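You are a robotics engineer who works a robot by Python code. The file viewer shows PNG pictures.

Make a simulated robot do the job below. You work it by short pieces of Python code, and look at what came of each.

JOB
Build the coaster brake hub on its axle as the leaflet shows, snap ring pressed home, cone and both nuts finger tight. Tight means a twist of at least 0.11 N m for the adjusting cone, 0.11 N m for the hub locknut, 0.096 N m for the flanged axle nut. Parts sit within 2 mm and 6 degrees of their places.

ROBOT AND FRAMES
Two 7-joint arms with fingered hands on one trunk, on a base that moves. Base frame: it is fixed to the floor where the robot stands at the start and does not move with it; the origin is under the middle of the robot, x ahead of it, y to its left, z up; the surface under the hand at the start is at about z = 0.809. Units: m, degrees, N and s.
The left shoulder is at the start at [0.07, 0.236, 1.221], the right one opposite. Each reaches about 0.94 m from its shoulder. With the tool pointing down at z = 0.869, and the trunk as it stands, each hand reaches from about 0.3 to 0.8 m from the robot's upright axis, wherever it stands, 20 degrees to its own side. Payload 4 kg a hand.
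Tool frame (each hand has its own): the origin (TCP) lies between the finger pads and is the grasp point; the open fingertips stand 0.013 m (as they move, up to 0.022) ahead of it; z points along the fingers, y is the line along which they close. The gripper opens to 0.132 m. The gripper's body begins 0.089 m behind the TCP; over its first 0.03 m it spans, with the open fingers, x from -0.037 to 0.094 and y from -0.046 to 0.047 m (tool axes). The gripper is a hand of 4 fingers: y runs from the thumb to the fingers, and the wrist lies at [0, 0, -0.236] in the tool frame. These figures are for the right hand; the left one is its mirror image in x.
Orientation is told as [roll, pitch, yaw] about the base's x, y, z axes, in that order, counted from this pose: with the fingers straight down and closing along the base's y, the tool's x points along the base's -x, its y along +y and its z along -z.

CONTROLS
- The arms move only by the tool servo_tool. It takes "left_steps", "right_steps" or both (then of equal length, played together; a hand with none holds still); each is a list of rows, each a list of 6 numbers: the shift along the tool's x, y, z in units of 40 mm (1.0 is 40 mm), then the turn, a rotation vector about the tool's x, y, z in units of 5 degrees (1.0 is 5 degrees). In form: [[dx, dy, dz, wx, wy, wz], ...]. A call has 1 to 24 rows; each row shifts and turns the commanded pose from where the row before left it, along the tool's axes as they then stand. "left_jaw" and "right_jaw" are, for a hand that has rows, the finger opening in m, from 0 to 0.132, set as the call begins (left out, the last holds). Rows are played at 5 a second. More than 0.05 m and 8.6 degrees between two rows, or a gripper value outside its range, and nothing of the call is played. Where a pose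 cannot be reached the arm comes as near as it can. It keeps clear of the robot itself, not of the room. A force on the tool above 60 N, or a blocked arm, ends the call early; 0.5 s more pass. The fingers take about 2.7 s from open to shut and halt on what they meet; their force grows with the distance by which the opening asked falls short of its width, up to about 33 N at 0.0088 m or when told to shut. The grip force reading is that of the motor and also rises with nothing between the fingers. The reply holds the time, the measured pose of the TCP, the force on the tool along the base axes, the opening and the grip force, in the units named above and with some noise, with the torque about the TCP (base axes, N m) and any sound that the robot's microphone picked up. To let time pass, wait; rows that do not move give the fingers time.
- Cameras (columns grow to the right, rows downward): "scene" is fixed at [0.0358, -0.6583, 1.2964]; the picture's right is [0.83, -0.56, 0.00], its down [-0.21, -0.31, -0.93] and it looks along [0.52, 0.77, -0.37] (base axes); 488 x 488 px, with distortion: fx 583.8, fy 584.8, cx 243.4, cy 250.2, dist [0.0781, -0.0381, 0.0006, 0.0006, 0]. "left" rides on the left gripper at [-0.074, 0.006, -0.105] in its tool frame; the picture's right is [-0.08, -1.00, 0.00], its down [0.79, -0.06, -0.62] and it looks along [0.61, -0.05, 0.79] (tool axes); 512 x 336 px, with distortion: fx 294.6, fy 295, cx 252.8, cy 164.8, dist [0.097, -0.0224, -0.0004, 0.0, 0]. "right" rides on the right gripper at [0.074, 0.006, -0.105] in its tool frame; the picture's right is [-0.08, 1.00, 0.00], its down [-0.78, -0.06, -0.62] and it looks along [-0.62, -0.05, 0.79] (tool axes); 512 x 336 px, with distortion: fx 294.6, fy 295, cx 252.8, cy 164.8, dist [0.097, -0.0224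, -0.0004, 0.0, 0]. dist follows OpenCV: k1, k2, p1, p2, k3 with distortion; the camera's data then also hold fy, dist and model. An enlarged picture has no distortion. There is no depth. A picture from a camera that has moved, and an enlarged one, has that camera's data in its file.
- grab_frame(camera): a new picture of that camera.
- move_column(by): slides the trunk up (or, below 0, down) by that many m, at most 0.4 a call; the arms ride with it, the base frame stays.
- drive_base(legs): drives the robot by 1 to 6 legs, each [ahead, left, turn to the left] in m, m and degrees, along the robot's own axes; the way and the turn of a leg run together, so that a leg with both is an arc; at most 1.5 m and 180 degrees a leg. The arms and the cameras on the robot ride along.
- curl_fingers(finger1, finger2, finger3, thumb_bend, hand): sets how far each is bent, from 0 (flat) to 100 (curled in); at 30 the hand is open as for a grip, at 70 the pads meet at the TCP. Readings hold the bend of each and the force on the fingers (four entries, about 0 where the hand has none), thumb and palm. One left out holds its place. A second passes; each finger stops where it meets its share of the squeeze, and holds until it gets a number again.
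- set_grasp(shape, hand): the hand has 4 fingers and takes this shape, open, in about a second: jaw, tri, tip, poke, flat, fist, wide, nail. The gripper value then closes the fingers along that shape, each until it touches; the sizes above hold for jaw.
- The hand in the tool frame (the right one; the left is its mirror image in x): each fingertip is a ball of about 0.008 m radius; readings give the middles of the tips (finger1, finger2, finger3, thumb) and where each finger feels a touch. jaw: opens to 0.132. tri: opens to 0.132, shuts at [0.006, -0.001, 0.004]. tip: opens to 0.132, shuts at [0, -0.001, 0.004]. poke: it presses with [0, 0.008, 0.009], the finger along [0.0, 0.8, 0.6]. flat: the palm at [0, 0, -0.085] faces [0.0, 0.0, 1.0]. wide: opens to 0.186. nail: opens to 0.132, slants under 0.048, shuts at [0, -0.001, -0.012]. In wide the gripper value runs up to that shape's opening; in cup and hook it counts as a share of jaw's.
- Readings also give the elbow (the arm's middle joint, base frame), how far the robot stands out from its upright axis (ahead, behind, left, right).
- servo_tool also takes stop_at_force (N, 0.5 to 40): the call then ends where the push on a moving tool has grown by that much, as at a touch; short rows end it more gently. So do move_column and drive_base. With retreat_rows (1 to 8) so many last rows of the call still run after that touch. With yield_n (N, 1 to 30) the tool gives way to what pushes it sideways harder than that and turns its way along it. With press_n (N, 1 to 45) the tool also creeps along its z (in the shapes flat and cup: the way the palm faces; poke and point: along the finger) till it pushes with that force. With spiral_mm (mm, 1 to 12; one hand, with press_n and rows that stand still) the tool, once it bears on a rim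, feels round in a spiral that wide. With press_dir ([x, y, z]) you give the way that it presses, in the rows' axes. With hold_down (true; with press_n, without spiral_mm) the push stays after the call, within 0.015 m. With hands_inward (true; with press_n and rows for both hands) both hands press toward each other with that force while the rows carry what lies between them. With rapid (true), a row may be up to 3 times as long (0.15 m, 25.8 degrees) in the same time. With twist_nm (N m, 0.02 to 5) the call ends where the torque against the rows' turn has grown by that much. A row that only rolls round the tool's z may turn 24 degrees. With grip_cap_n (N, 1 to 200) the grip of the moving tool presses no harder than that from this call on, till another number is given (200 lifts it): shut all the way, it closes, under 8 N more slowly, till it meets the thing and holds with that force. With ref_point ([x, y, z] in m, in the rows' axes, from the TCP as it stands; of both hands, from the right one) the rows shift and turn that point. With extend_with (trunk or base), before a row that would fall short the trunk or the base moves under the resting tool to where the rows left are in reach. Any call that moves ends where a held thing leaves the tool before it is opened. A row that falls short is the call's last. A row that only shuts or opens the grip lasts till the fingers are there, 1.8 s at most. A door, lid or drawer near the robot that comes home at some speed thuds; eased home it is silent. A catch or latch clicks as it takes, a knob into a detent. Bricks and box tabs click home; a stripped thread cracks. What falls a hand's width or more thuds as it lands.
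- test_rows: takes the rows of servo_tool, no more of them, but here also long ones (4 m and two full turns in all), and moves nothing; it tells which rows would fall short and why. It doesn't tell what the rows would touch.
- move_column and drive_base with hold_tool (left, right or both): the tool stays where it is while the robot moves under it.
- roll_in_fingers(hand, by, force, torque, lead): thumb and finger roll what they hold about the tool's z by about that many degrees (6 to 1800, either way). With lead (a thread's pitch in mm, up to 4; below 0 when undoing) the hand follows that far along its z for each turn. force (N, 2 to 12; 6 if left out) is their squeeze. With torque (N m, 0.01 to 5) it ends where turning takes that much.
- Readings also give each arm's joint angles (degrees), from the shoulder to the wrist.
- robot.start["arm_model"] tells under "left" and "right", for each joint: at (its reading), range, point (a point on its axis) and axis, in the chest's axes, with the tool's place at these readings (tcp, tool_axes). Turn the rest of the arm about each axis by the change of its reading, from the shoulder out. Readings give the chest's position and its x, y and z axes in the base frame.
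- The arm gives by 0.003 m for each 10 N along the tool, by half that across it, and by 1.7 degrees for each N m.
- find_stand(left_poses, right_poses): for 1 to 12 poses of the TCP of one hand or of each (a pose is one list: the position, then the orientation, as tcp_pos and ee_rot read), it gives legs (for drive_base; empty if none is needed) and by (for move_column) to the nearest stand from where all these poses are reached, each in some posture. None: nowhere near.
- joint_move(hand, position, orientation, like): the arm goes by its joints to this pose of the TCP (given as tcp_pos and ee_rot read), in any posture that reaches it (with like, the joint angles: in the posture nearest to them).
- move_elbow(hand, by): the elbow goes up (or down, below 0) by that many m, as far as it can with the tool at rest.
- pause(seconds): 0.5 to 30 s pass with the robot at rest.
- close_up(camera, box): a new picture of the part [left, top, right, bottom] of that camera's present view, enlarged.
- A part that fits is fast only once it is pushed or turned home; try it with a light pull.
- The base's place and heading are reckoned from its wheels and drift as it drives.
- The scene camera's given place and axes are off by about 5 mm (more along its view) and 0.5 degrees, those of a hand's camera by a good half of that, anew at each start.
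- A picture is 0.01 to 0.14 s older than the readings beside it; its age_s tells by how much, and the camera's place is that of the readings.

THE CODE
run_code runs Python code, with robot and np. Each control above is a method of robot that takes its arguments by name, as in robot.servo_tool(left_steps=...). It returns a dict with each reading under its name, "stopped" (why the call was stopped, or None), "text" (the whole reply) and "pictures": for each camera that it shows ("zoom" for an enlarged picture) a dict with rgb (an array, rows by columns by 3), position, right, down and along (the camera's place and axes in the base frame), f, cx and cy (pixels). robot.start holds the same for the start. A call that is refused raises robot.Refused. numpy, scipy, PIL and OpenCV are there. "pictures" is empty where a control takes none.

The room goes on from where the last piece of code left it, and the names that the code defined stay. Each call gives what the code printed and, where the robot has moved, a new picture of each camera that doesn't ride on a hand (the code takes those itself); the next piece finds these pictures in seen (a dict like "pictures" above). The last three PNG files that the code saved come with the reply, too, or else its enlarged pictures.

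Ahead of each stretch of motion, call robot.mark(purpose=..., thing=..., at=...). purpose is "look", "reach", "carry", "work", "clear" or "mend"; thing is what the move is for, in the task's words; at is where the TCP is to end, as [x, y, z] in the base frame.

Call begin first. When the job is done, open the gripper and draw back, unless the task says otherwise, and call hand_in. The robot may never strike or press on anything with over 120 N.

Request:
begin()

```text
The code runs in /workdir/runs/start0.
t: 0.0
left_tcp_pos: [0.5202, 0.2074, 1.1512]
left_ee_rot: [-0.1, 0.1, 0.0]
left_force: [0.6, 0.3, 0.3]
left_moment: [0.0, 0.0, 0.02]
left_opening: 0.132
left_grasp_force: 0.0
left_shape: jaw
left_bend: [30.0, 30.0, 30.0, 30.0]
left_finger forces: [0.0, 0.0, 0.1, 0.0, 0.0, 0.1]
left_fingertips: [[-0.0229, 0.0736, 0.0052], [0.0002, 0.0737, 0.0048], [0.0229, 0.0739, 0.0051], [0.0, -0.0756, 0.004]]
left_joint angles: [140.1, 30.3, -121.3, 96.8, -83.7, 41.0, -123.2]
left_elbow: [0.2832, 0.3854, 1.4509]
right_tcp_pos: [0.4543, -0.1702, 1.1686]
right_ee_rot: [0.0, 0.2, 0.0]
right_force: [0.2, 0.3, 0.1]
right_moment: [0.01, 0.04, 0.0]
right_opening: 0.1318
right_grasp_force: 0.1
right_shape: jaw
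right_bend: [30.0, 30.0, 30.0, 30.0]
right_finger forces: [0.1, 0.0, 0.0, 0.1, 0.0, 0.0]
right_fingertips: [[0.0227, 0.0736, 0.0047], [0.0006, 0.0741, 0.0045], [-0.0234, 0.073, 0.0046], [0.0002, -0.0753, 0.0042]]
right_joint angles: [144.1, 32.4, -113.9, 109.5, -83.7, 44.1, 69.9]
right_elbow: [0.2615, -0.3968, 1.4636]
trunk travel left (down, up): [-0.7, 0.24]
robot x, y, heading: [-0.0017, 0.0027, -0.1]
stands out: [0.621, 0.288, 0.469, 0.473]
chest position: [0.0039, 0.0005, 1.2203]
chest axes: [[1.0, 0.0, -0.0033], [0.0, 1.0, -0.0001], [0.0033, 0.0001, 1.0]]
at 0 s; pictures: scene
```

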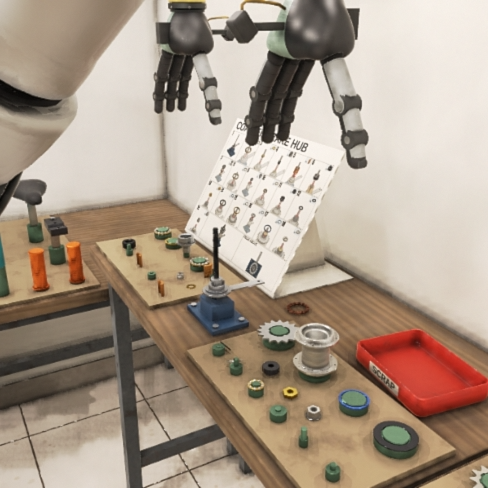

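```python
from PIL import Image
import os
print(robot.start.keys())
print(robot.start['pictures'].keys())
for k,v in robot.start['pictures']['scene'].items():
    if k!='rgb': print(k,v)
def save(p,name,scale=1):
    im=Image.fromarray(p['rgb'])
    if scale!=1: im=im.resize((int(im.width*scale),int(im.height*scale)),Image.LANCZOS)
    im.save(name)
r=robot.close_up(camera='scene',box=[180,110,350,300])
print(r['pictures']['zoom']['rgb'].shape)
save(r['pictures']['zoom'],'z1.png')
l=robot.grab_frame(camera='left'); save(l['pictures']['left'],'l.png',2)
l=robot.grab_frame(camera='right'); save(l['pictures']['right'],'r.png',2)
print(l['text'])
```

```text
dict_keys(['stopped', 'text', 't', 'left_tcp_pos', 'left_ee_rot', 'left_force', 'left_moment', 'left_opening', 'left_grasp_force', 'left_shape', 'left_bend', 'left_finger forces', 'left_fingertips', 'left_joint angles', 'left_elbow', 'right_tcp_pos', 'right_ee_rot', 'right_force', 'right_moment', 'right_opening', 'right_grasp_force', 'right_shape', 'right_bend', 'right_finger forces', 'right_fingertips', 'right_joint angles', 'right_elbow', 'trunk travel left (down, up)', 'robot x, y, heading', 'stands out', 'chest position', 'chest axes', 'pictures', 'arm_model'])
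dict_keys(['scene', 'right', 'left'])
position [ 0.0358 -0.6583  1.2964]
right [ 0.8251 -0.565   0.    ]
down [-0.2103 -0.3072 -0.9281]
along [ 0.5244  0.7658 -0.3723]
f 583.8
cx 243.4
cy 250.2
fy 584.8
dist [ 0.0781 -0.0381  0.0006  0.0006  0.    ]
model radial
age_s 0.082
(488, 488, 3)
taken
at 0 s; pictures: z1.png, l.png, r.png
```

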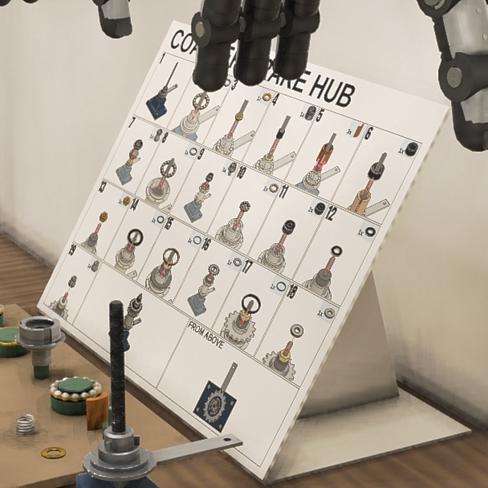

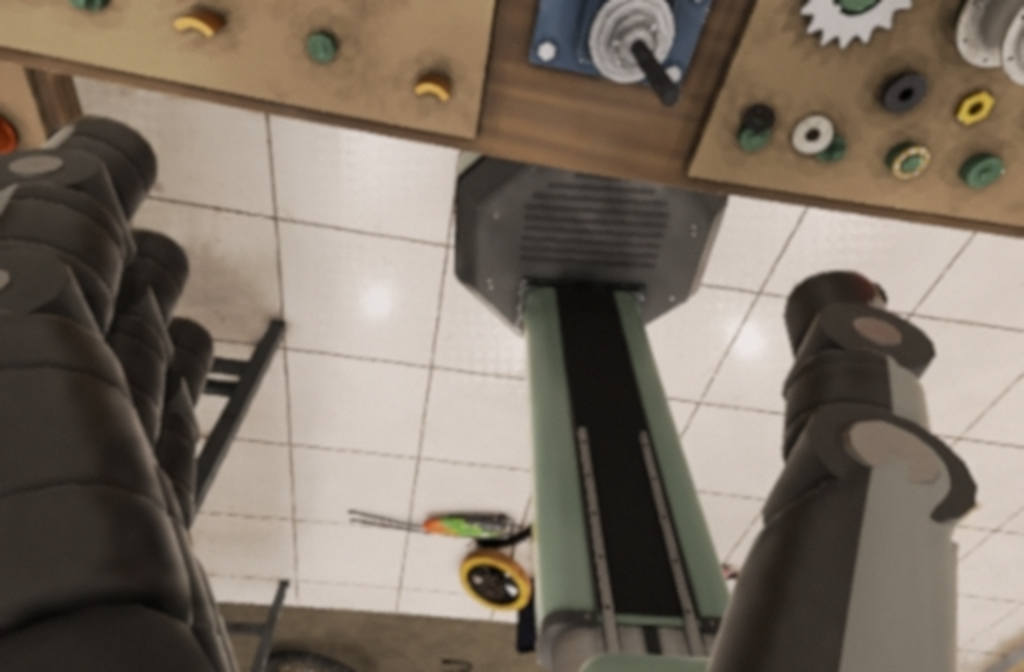

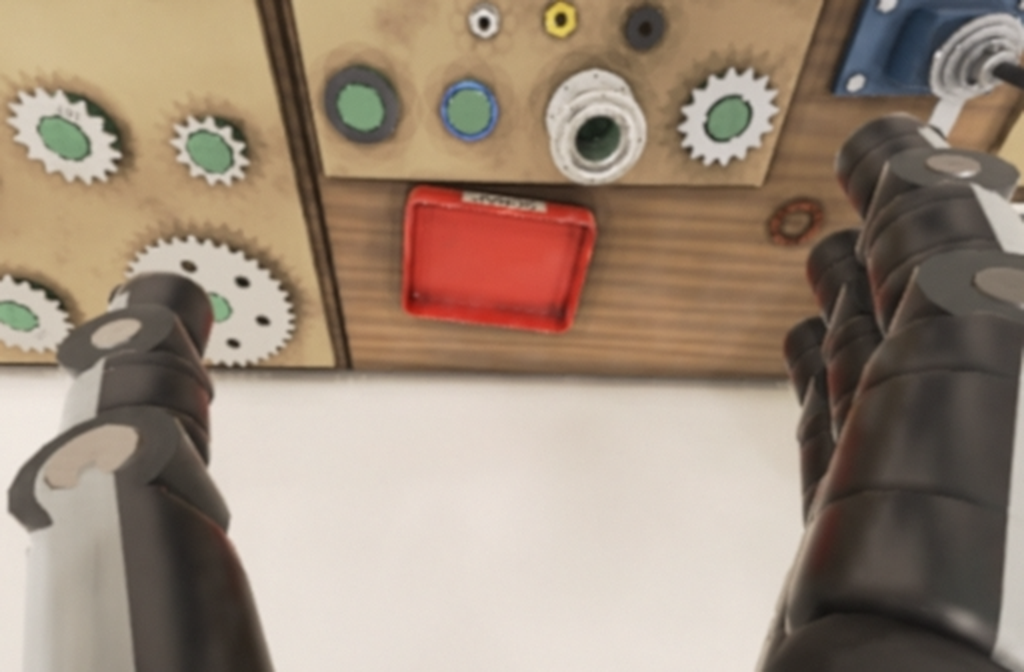

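```python
def zoom(cam,box,name,scale=2):
    r=robot.close_up(camera=cam,box=box)
    p=r['pictures']['zoom']
    save(p,name,scale)
    return p
p=zoom('scene',[215,125,285,195],'z1.png')
p=zoom('scene',[270,140,340,210],'z2.png')
p=zoom('scene',[195,165,265,235],'z3.png')
print({k:v for k,v in p.items() if k!='rgb'})
```

```text
{'position': array([ 0.0358, -0.6583,  1.2964]), 'right': array([ 0.8251, -0.565 ,  0.    ]), 'down': array([-0.2103, -0.3072, -0.9281]), 'along': array([ 0.5244,  0.7658, -0.3723]), 'f': 4070.4, 'cx': 337.3, 'cy': 592.9, 'age_s': 0.082}
at 0 s; pictures: z1.png, z2.png, z3.png
```

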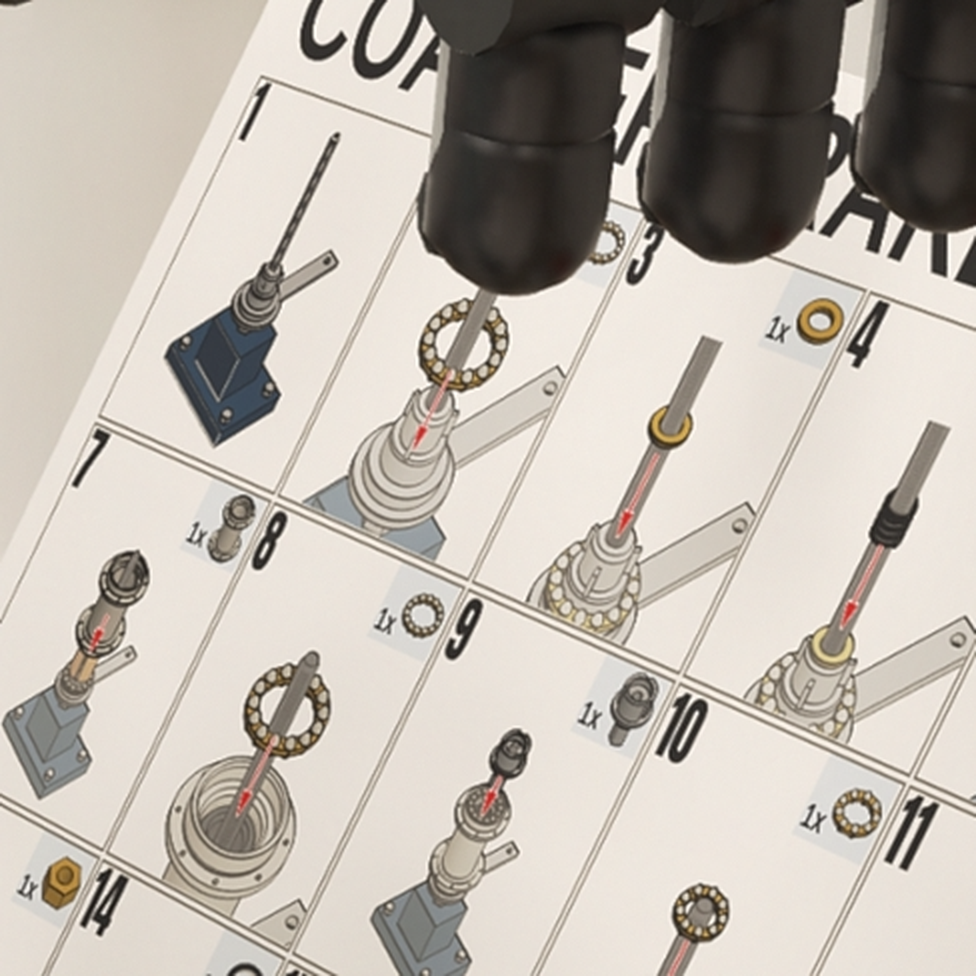

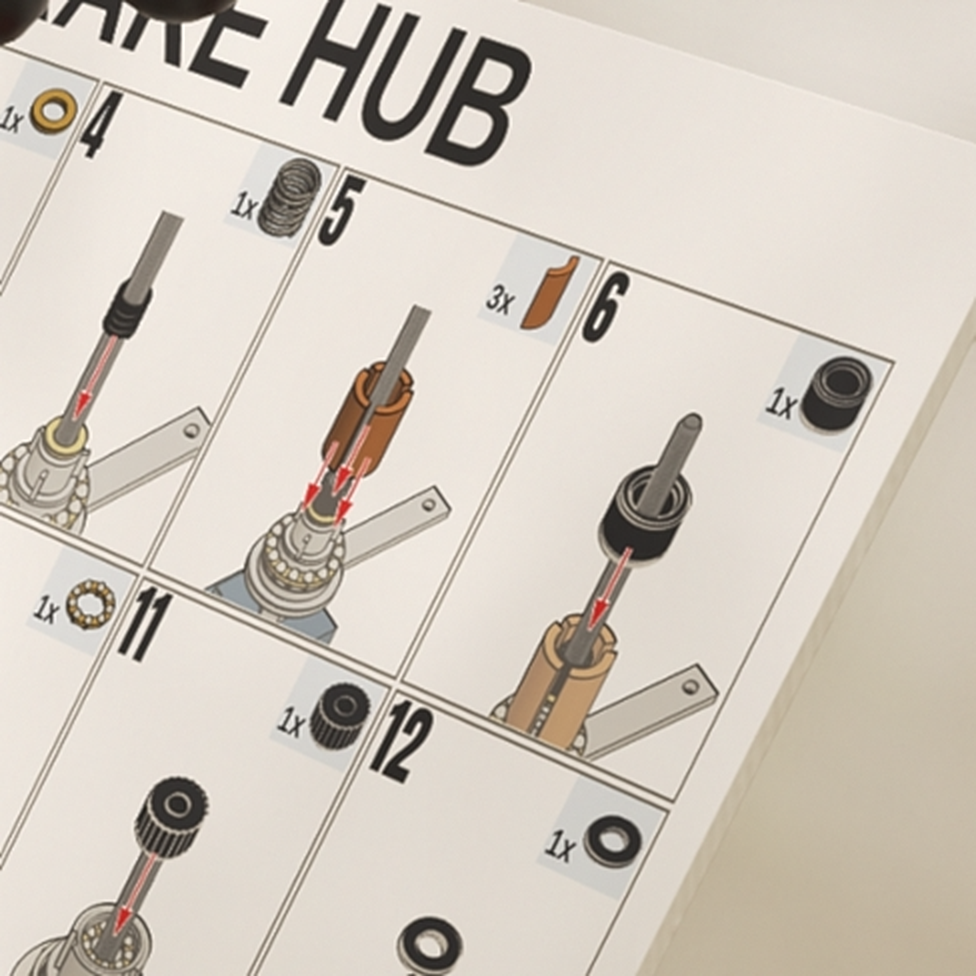

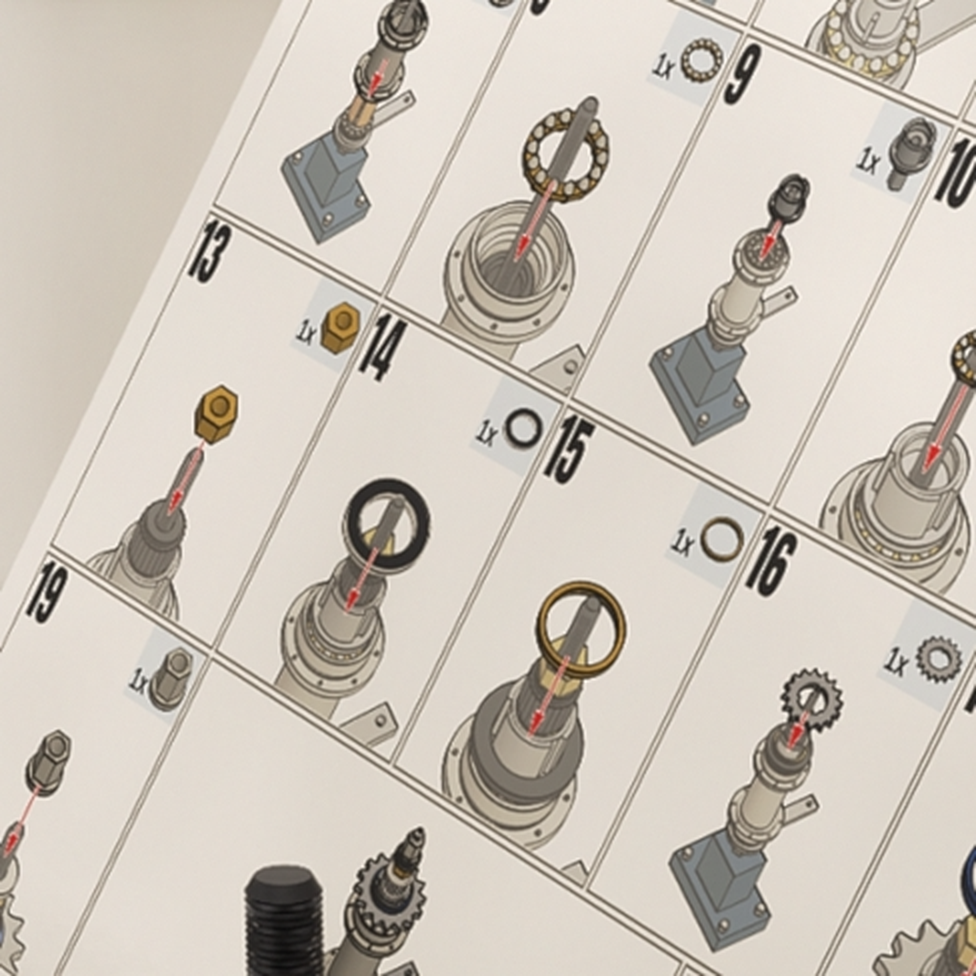

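```python
p=zoom('scene',[250,180,320,250],'z1.png')
p=zoom('scene',[183,205,253,275],'z2.png')
p=zoom('scene',[230,225,300,295],'z3.png')
```

```text
at 0 s; pictures: z1.png, z2.png, z3.png
```

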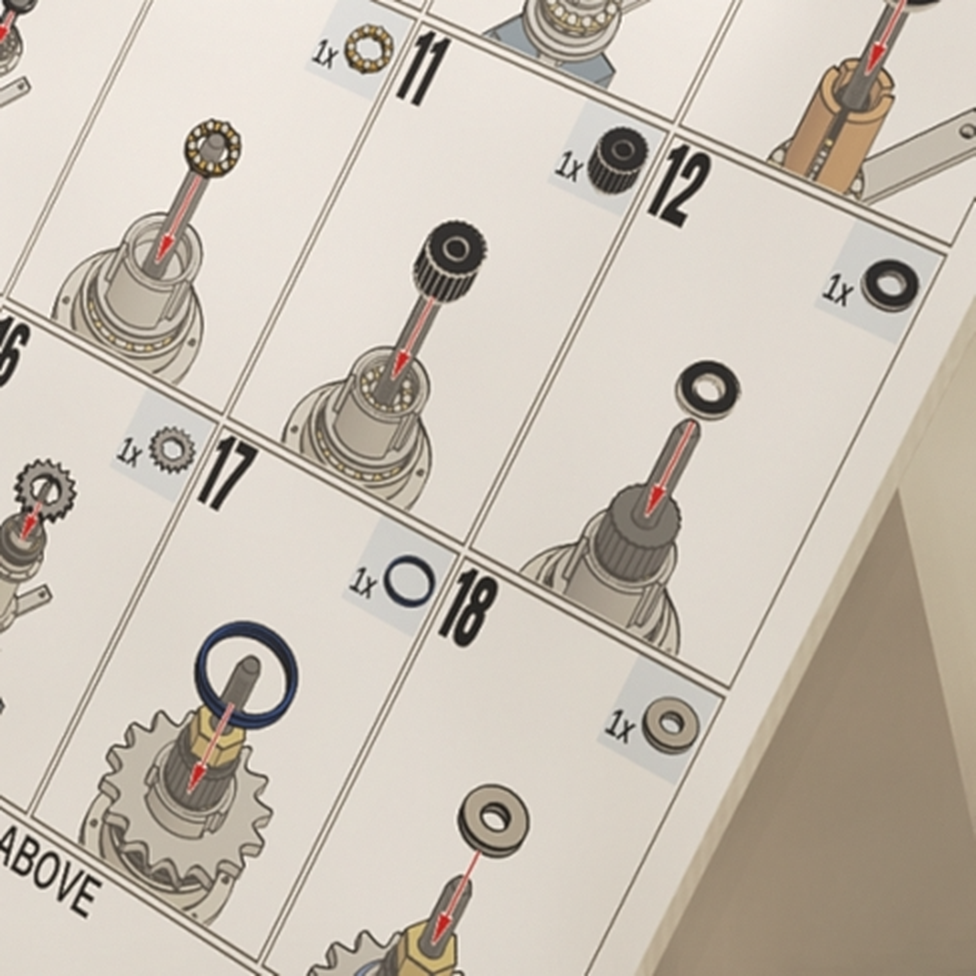

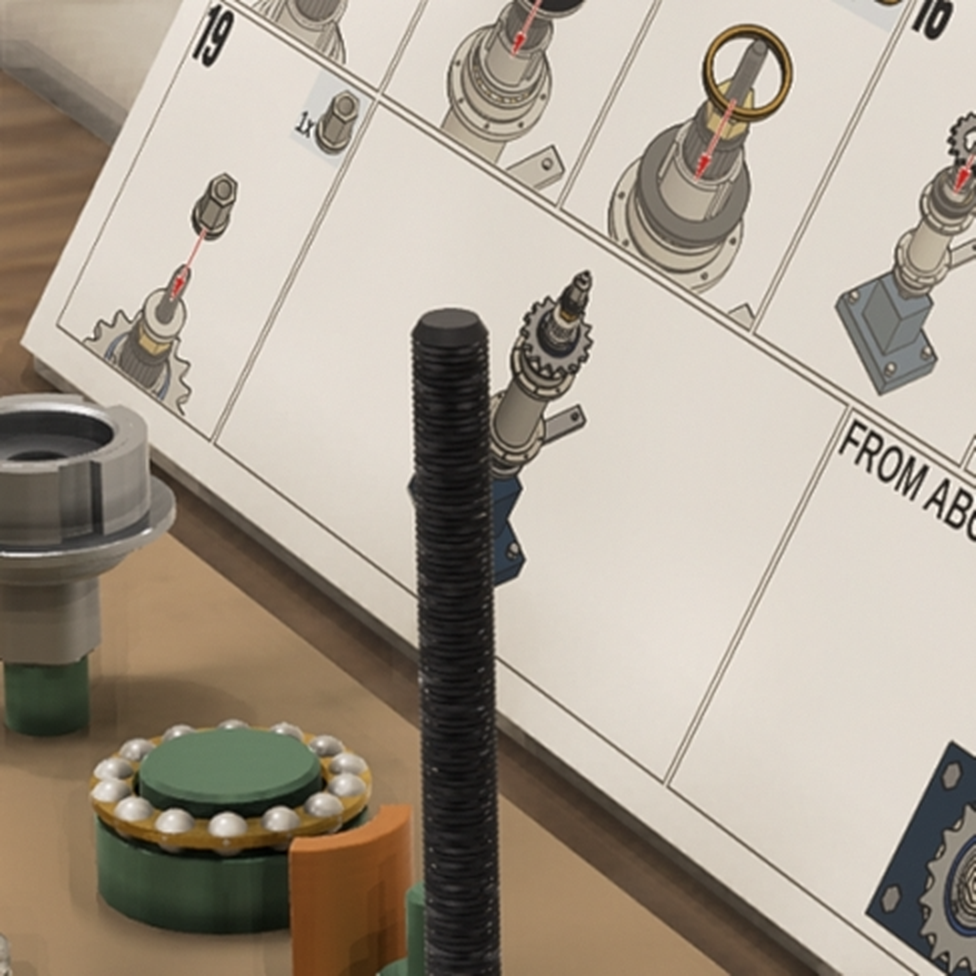

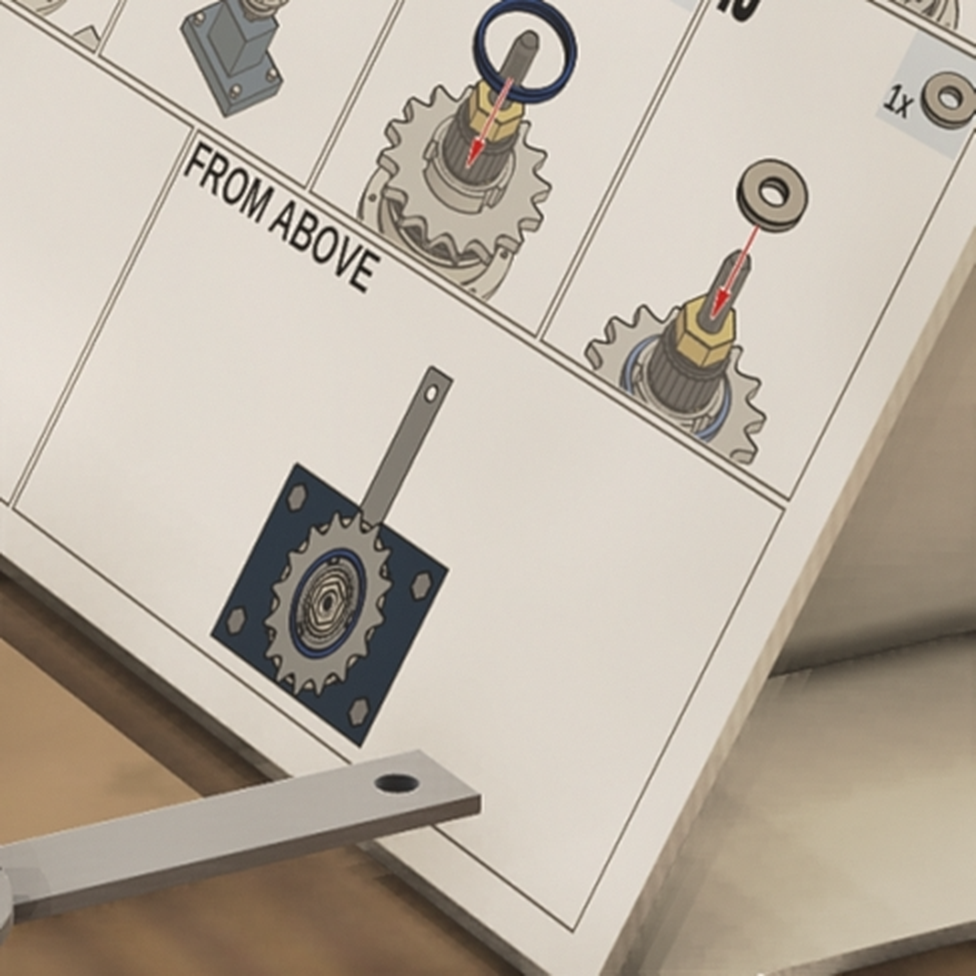

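```python
p=zoom('scene',[110,210,220,320],'z1.png')
p=zoom('scene',[200,305,350,455],'z2.png')
p=zoom('scene',[290,345,440,495],'z3.png')
```

```text
Traceback (most recent call last):
  File "code4", line 4, in <module>
    p=zoom('scene',[290,345,440,495],'z3.png')
  File "code2", line 3, in zoom
    r=robot.close_up(camera=cam,box=box)
Refused: 495 is not a number from 0 to 488
at 0 s; pictures: z1.png, z2.png
```

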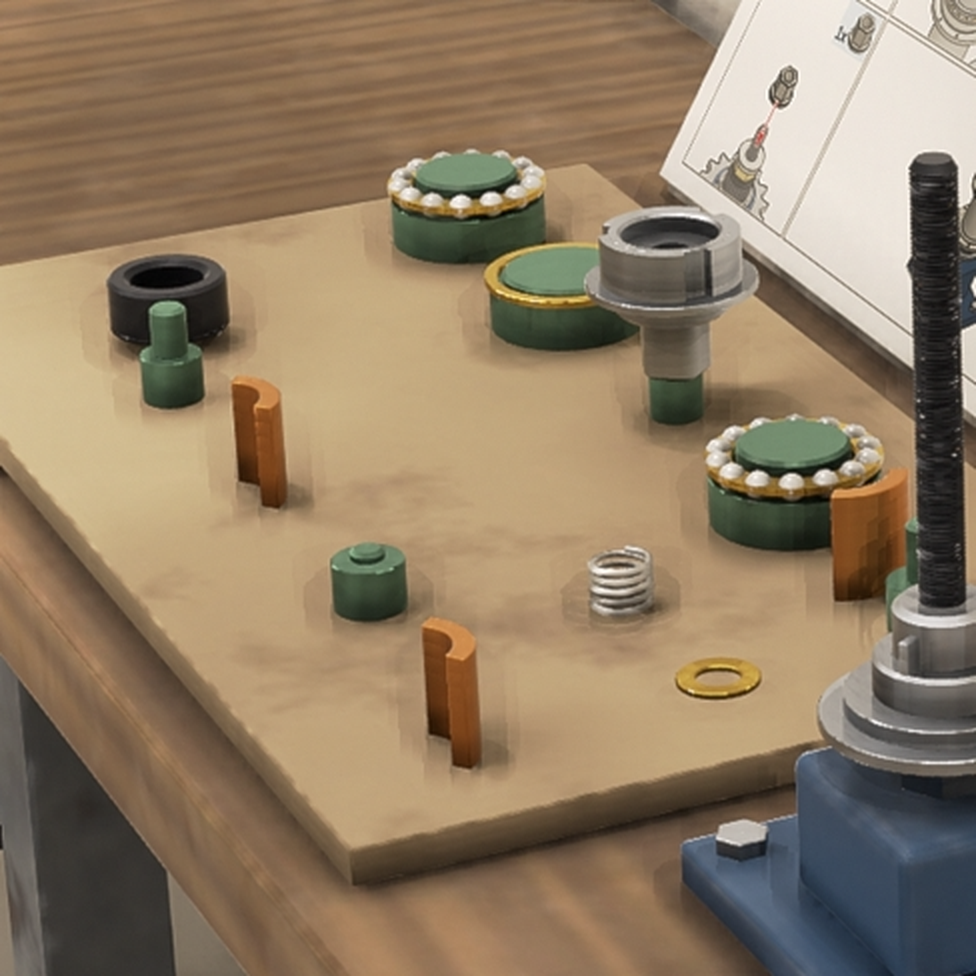

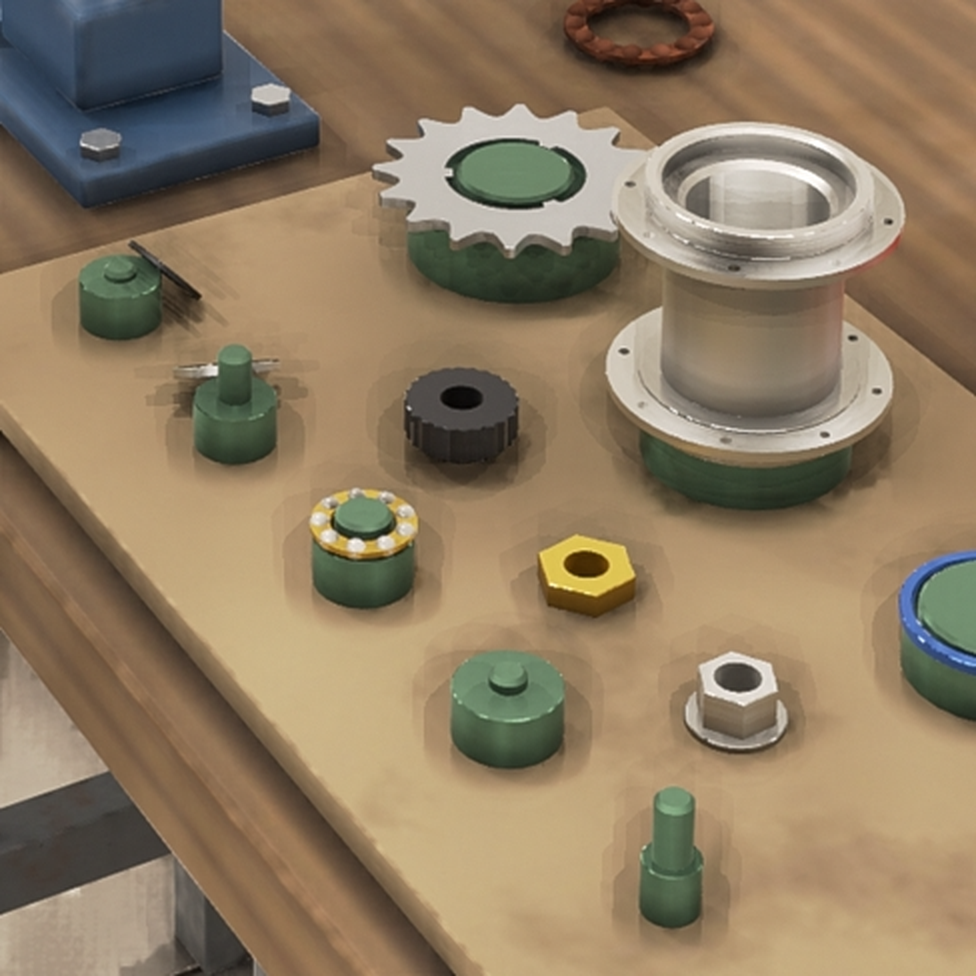

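```python
p=zoom('scene',[290,338,440,488],'z1.png')
p=zoom('scene',[200,330,260,390],'z2.png')
p=zoom('scene',[185,260,265,340],'z3.png')
```

```text
at 0 s; pictures: z1.png, z2.png, z3.png
```

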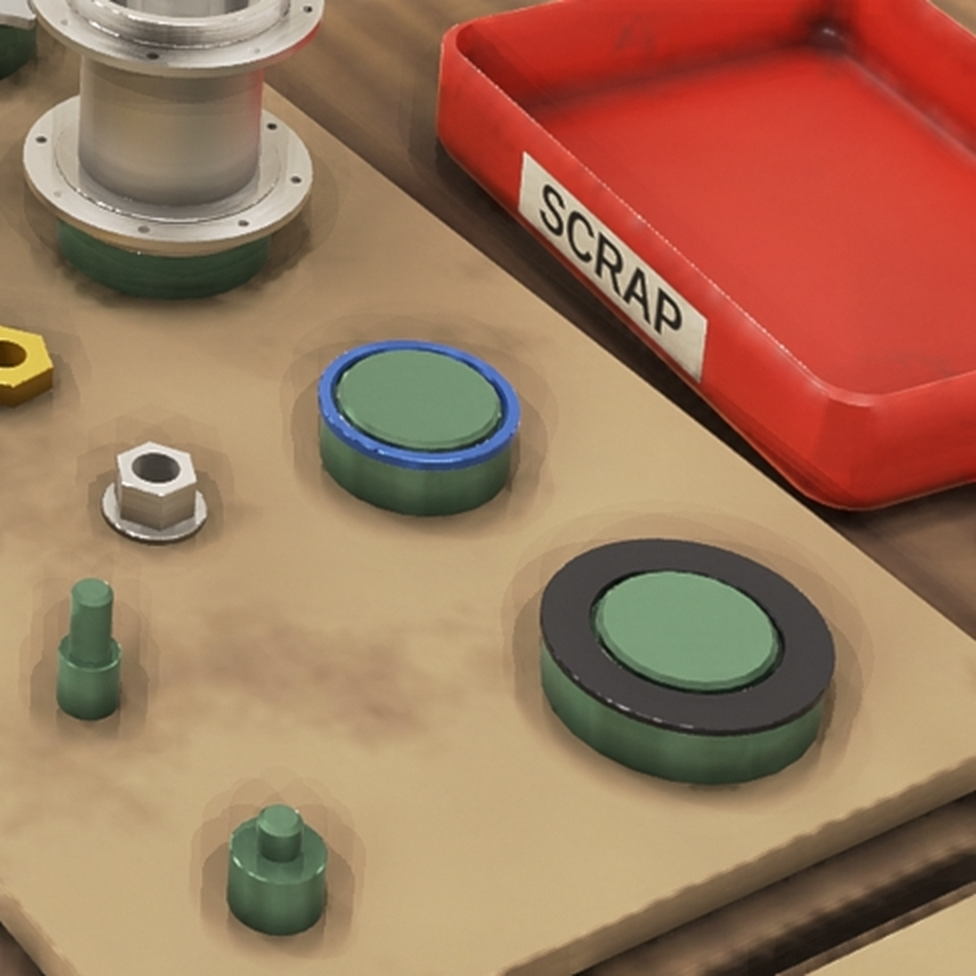

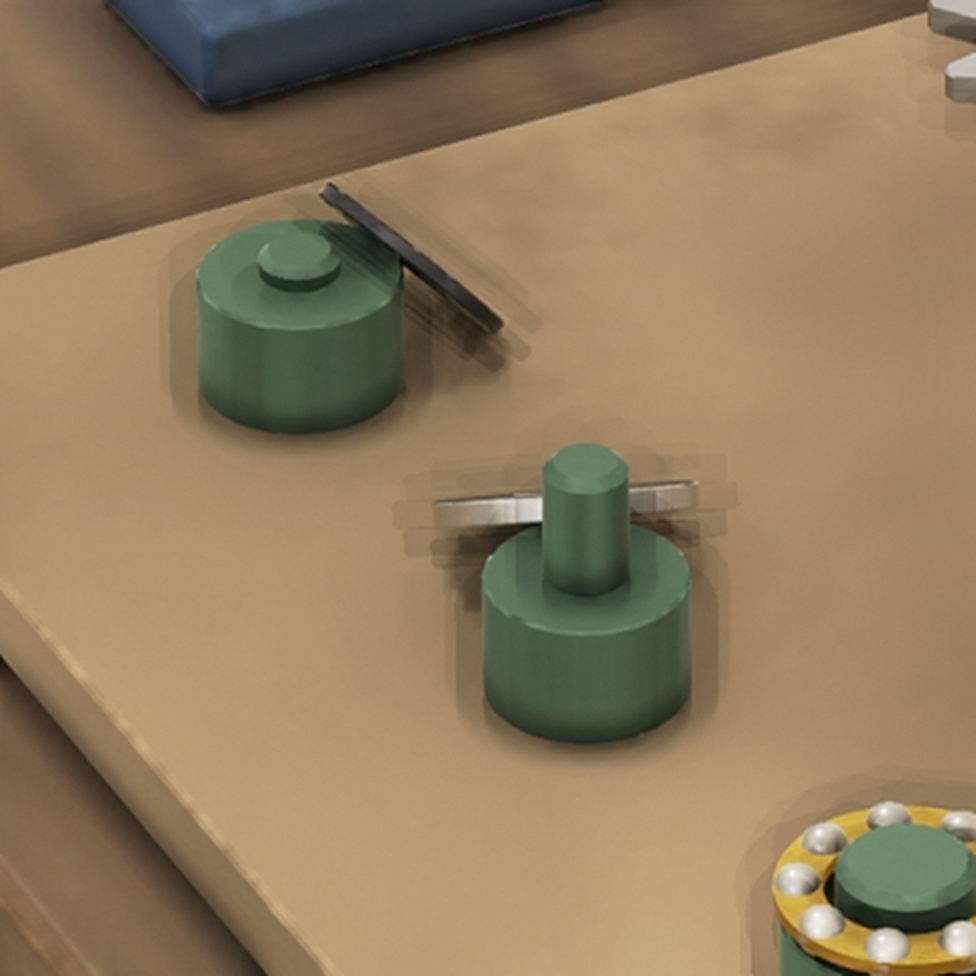

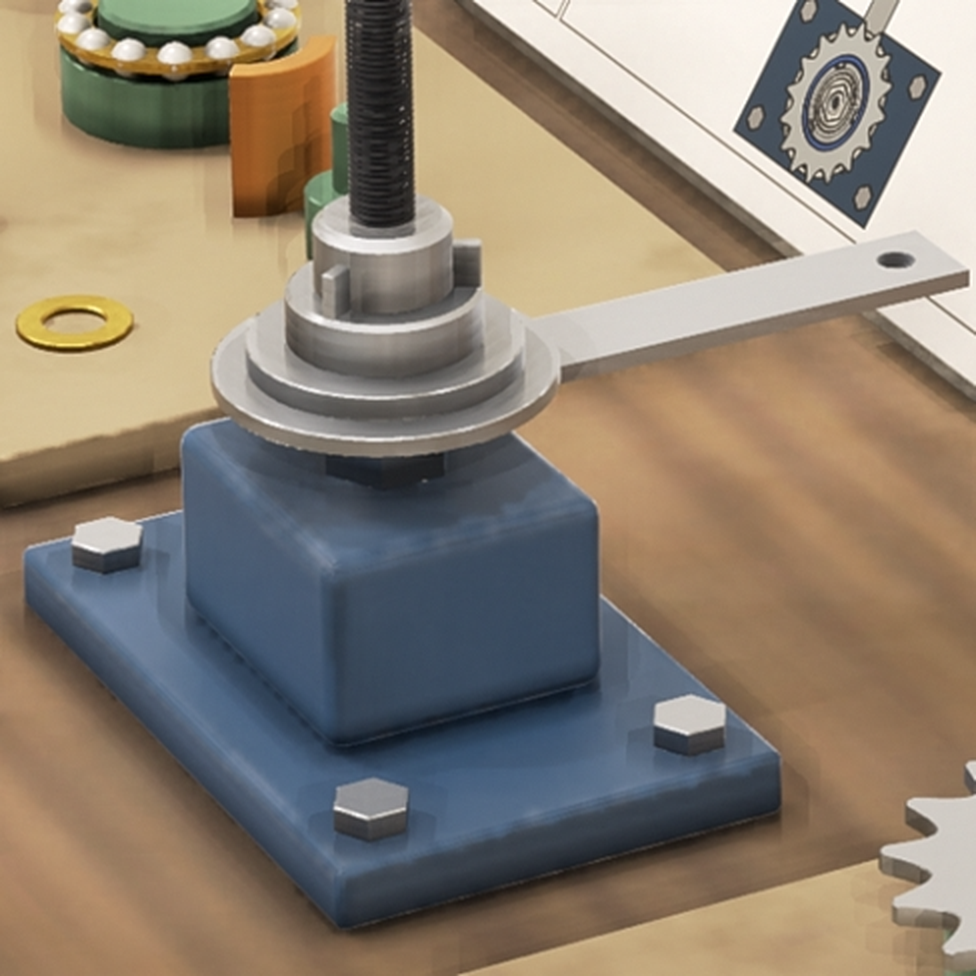

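```python
p=zoom('scene',[0,170,140,310],'z1.png')
p=zoom('left',[350,0,500,100],'z2.png')
p=zoom('left',[250,0,380,87],'z3.png')
```

```text
at 0 s; pictures: z1.png, z2.png, z3.png
```

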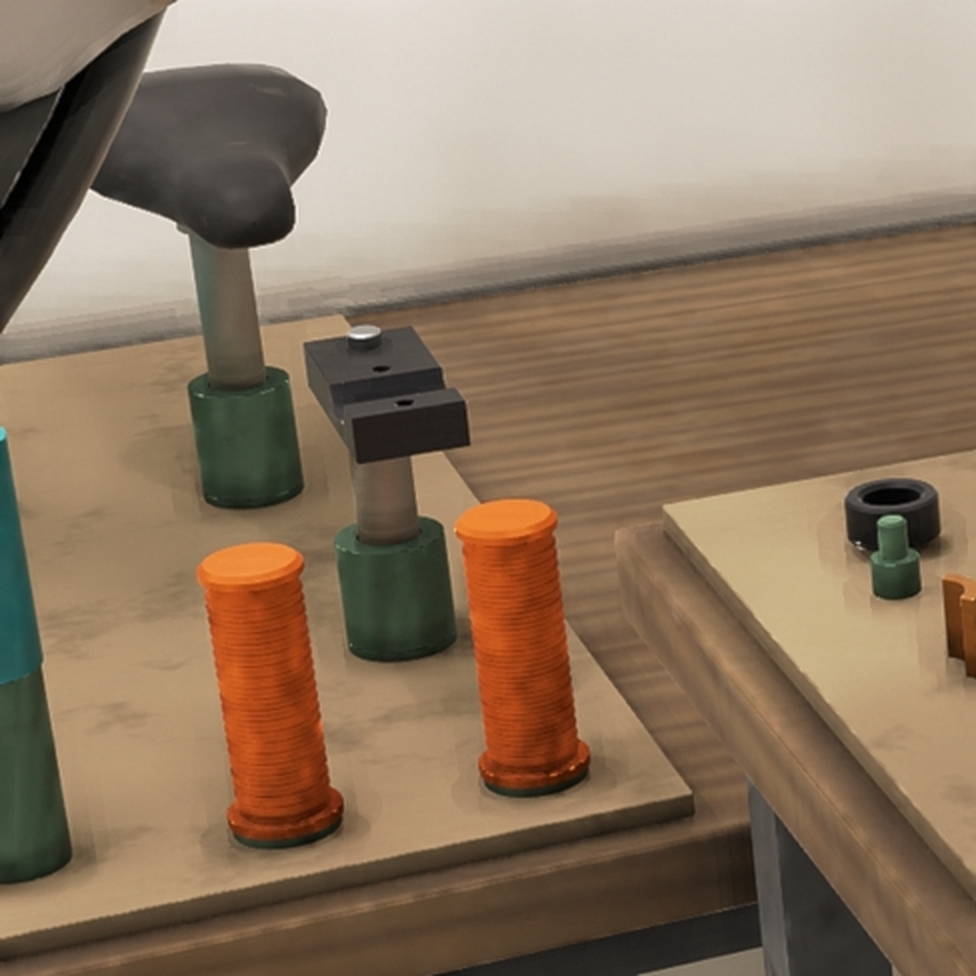

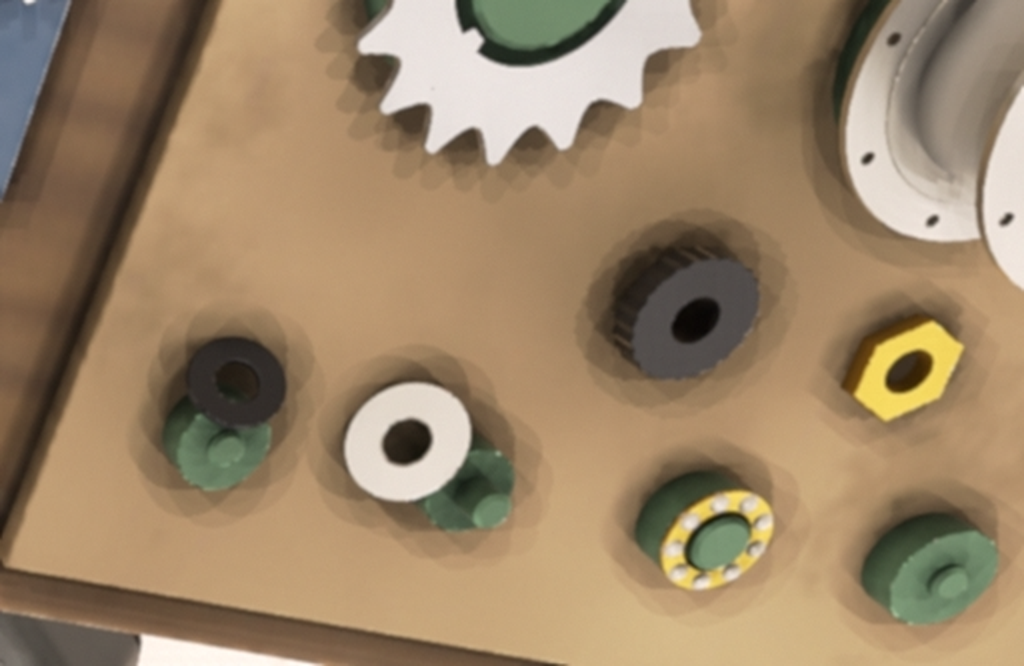

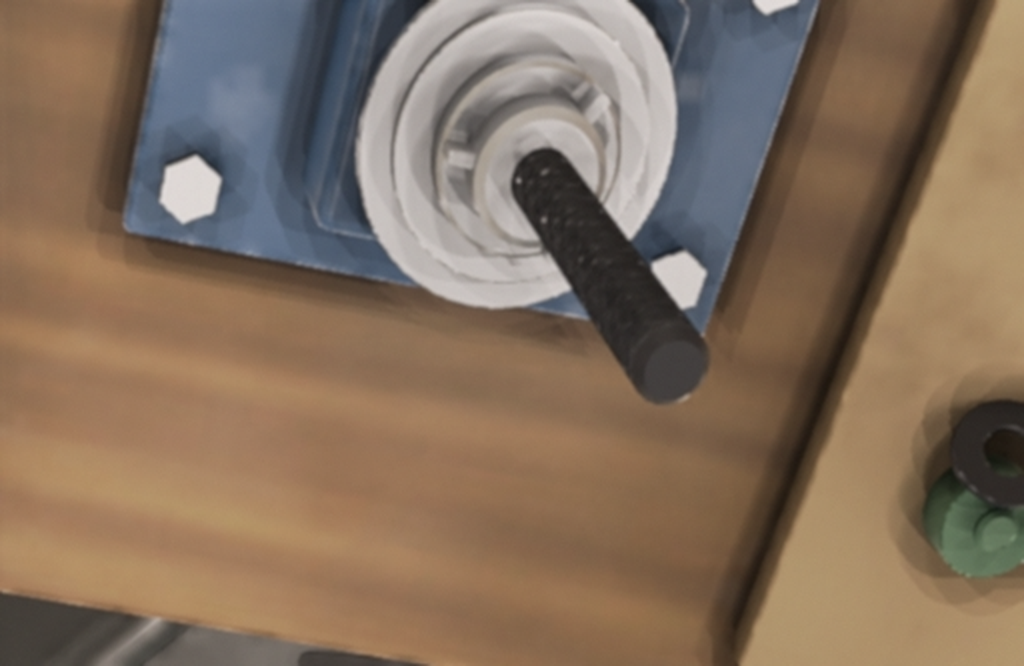

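```python
import time, cv2
from scipy.spatial.transform import Rotation as Rot
np.set_printoptions(precision=4,suppress=True,linewidth=160)
PICS={}
def zoom(cam,box,name,scale=2,key=None):
    r=robot.close_up(camera=cam,box=[int(b) for b in box])
    p=dict(r['pictures']['zoom']); p['scale']=scale; p['cam']=cam
    if name: save(p,name,scale)
    if key: PICS[key]=p
    return p
def ray(p,u,v):
    s=p.get('scale',1)
    u=(u+0.5)/s-0.5; v=(v+0.5)/s-0.5
    if 'dist' in p:
        K=np.array([[p['f'],0,p['cx']],[0,p['fy'],p['cy']],[0,0,1]])
        x,y=cv2.undistortPoints(np.array([[[u,v]]],float),K,np.array(p['dist']))[0,0]
    else:
        x=(u-p['cx'])/p['f']; y=(v-p['cy'])/p['f']
    d=np.array(p['along'])+x*np.array(p['right'])+y*np.array(p['down'])
    return np.array(p['position']),d/np.linalg.norm(d)
def atz(p,u,v,z):
    o,d=ray(p,u,v); return o+d*(z-o[2])/d[2]
def tri(*obs):
    A=np.zeros((3,3));b=np.zeros(3);rs=[]
    for p,u,v in obs:
        o,d=ray(p,u,v);M=np.eye(3)-np.outer(d,d);A+=M;b+=M@o;rs.append((o,M))
    X=np.linalg.solve(A,b)
    return X,[round(float(np.linalg.norm(M@(X-o))*1000),1) for o,M in rs]
sA=zoom('scene',[183,205,253,275],None,key='sA')
sB=zoom('scene',[185,260,265,340],None,key='sB')
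sC=zoom('scene',[200,305,350,455],None,key='sC')
sD=zoom('scene',[110,210,220,320],None,key='sD')
sE=zoom('scene',[290,338,440,488],None,key='sE')
lA=zoom('left',[250,0,380,87],None,key='lA')
lB=zoom('left',[350,0,500,100],None,key='lB')
print(lA['rgb'].shape,{k:v for k,v in lA.items() if k!='rgb'})
print('axle tip',tri((sA,450,320),(lA,672,370)))
print('bolt',tri((sB,107,535),(lA,190,188)))
print('bolt',tri((sB,371,798),(lA,678,280)))
print('cone',tri((sC,461,398),(lB,695,319)))
print('nut',tri((sC,586,563),(lB,908,371)))
print('board corner',tri((sD,352,852),(dict(robot.start['pictures']['left'],scale=2),476,135)))
rA=zoom('right',[150,0,300,100],'z1.png',key='rA')
rB=zoom('right',[260,0,410,100],'z2.png',key='rB')
rC=zoom('right',[400,0,512,75],'z3.png',key='rC')
```

```text
(333, 512, 3) {'position': array([0.5966, 0.2125, 1.2569]), 'right': array([ 0.078 , -0.997 ,  0.0002]), 'down': array([-0.7851, -0.0614,  0.6164]), 'along': array([-0.6145, -0.0483, -0.7875]), 'f': 1164.1, 'cx': 15.7, 'cy': 632.9, 'age_s': 0.033, 'scale': 2, 'cam': 'left'}
axle tip (array([0.5156, 0.1276, 0.9677]), [1.2, 1.2])
bolt (array([0.4959, 0.1755, 0.8118]), [1.3, 1.3])
bolt (array([0.4867, 0.0852, 0.8117]), [0.7, 0.7])
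cone (array([ 0.4836, -0.0746,  0.8199]), [0.4, 0.4])
nut (array([ 0.4745, -0.1315,  0.8125]), [0.3, 0.3])
board corner (array([0.432 , 0.2225, 0.8059]), [0.3, 0.3])
at 0 s; pictures: z1.png, z2.png, z3.png
```

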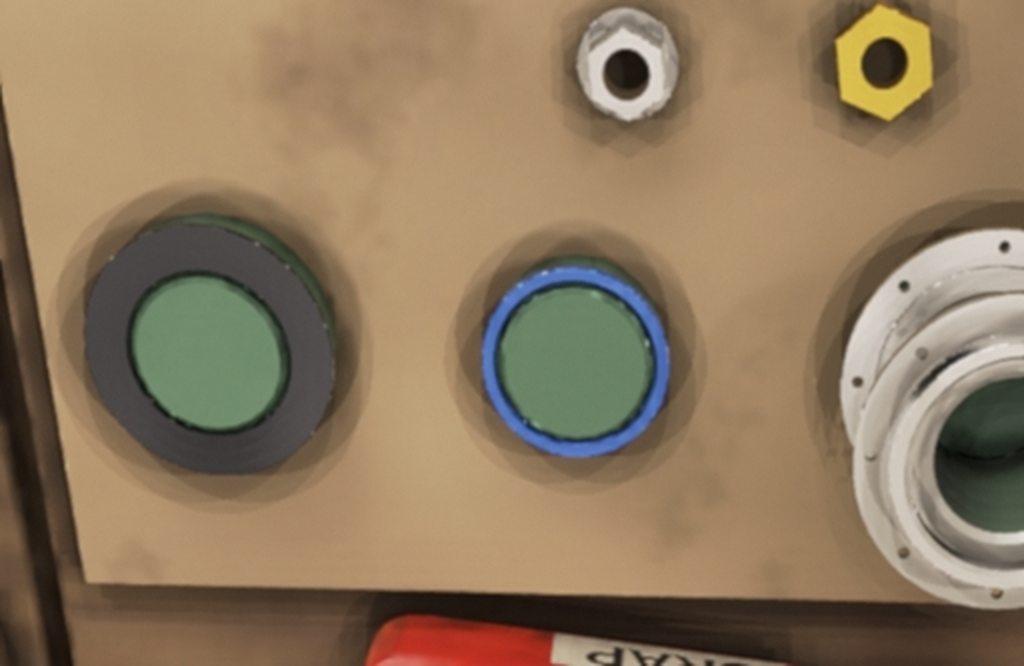

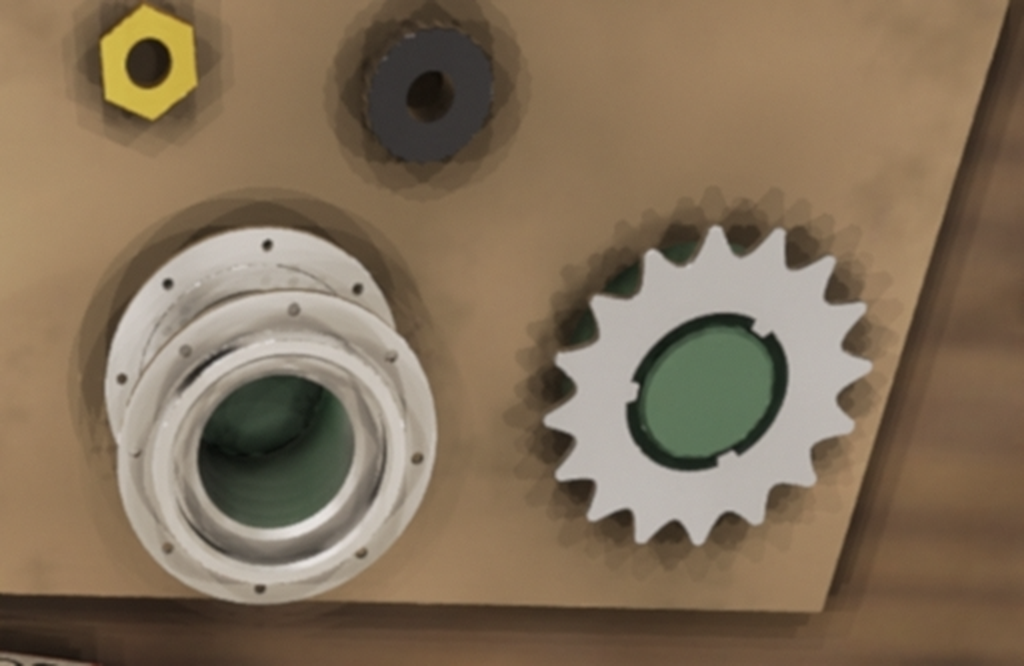

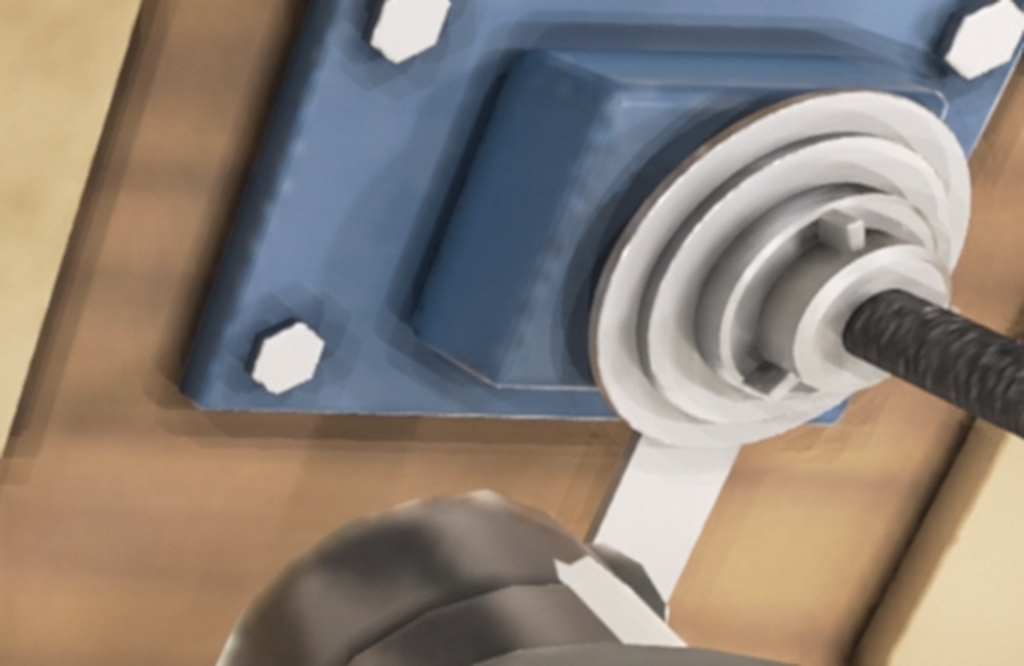

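```python
s1=zoom('scene',[195,255,240,305],'z1.png',key='s1')
s2=zoom('scene',[115,230,175,300],'z2.png',key='s2')
s3=zoom('scene',[150,220,225,295],'z3.png',key='s3')
print(s1['rgb'].shape,s2['rgb'].shape)
```

```text
(488, 488, 3) (488, 488, 3)
at 0 s; pictures: z1.png, z2.png, z3.png
```

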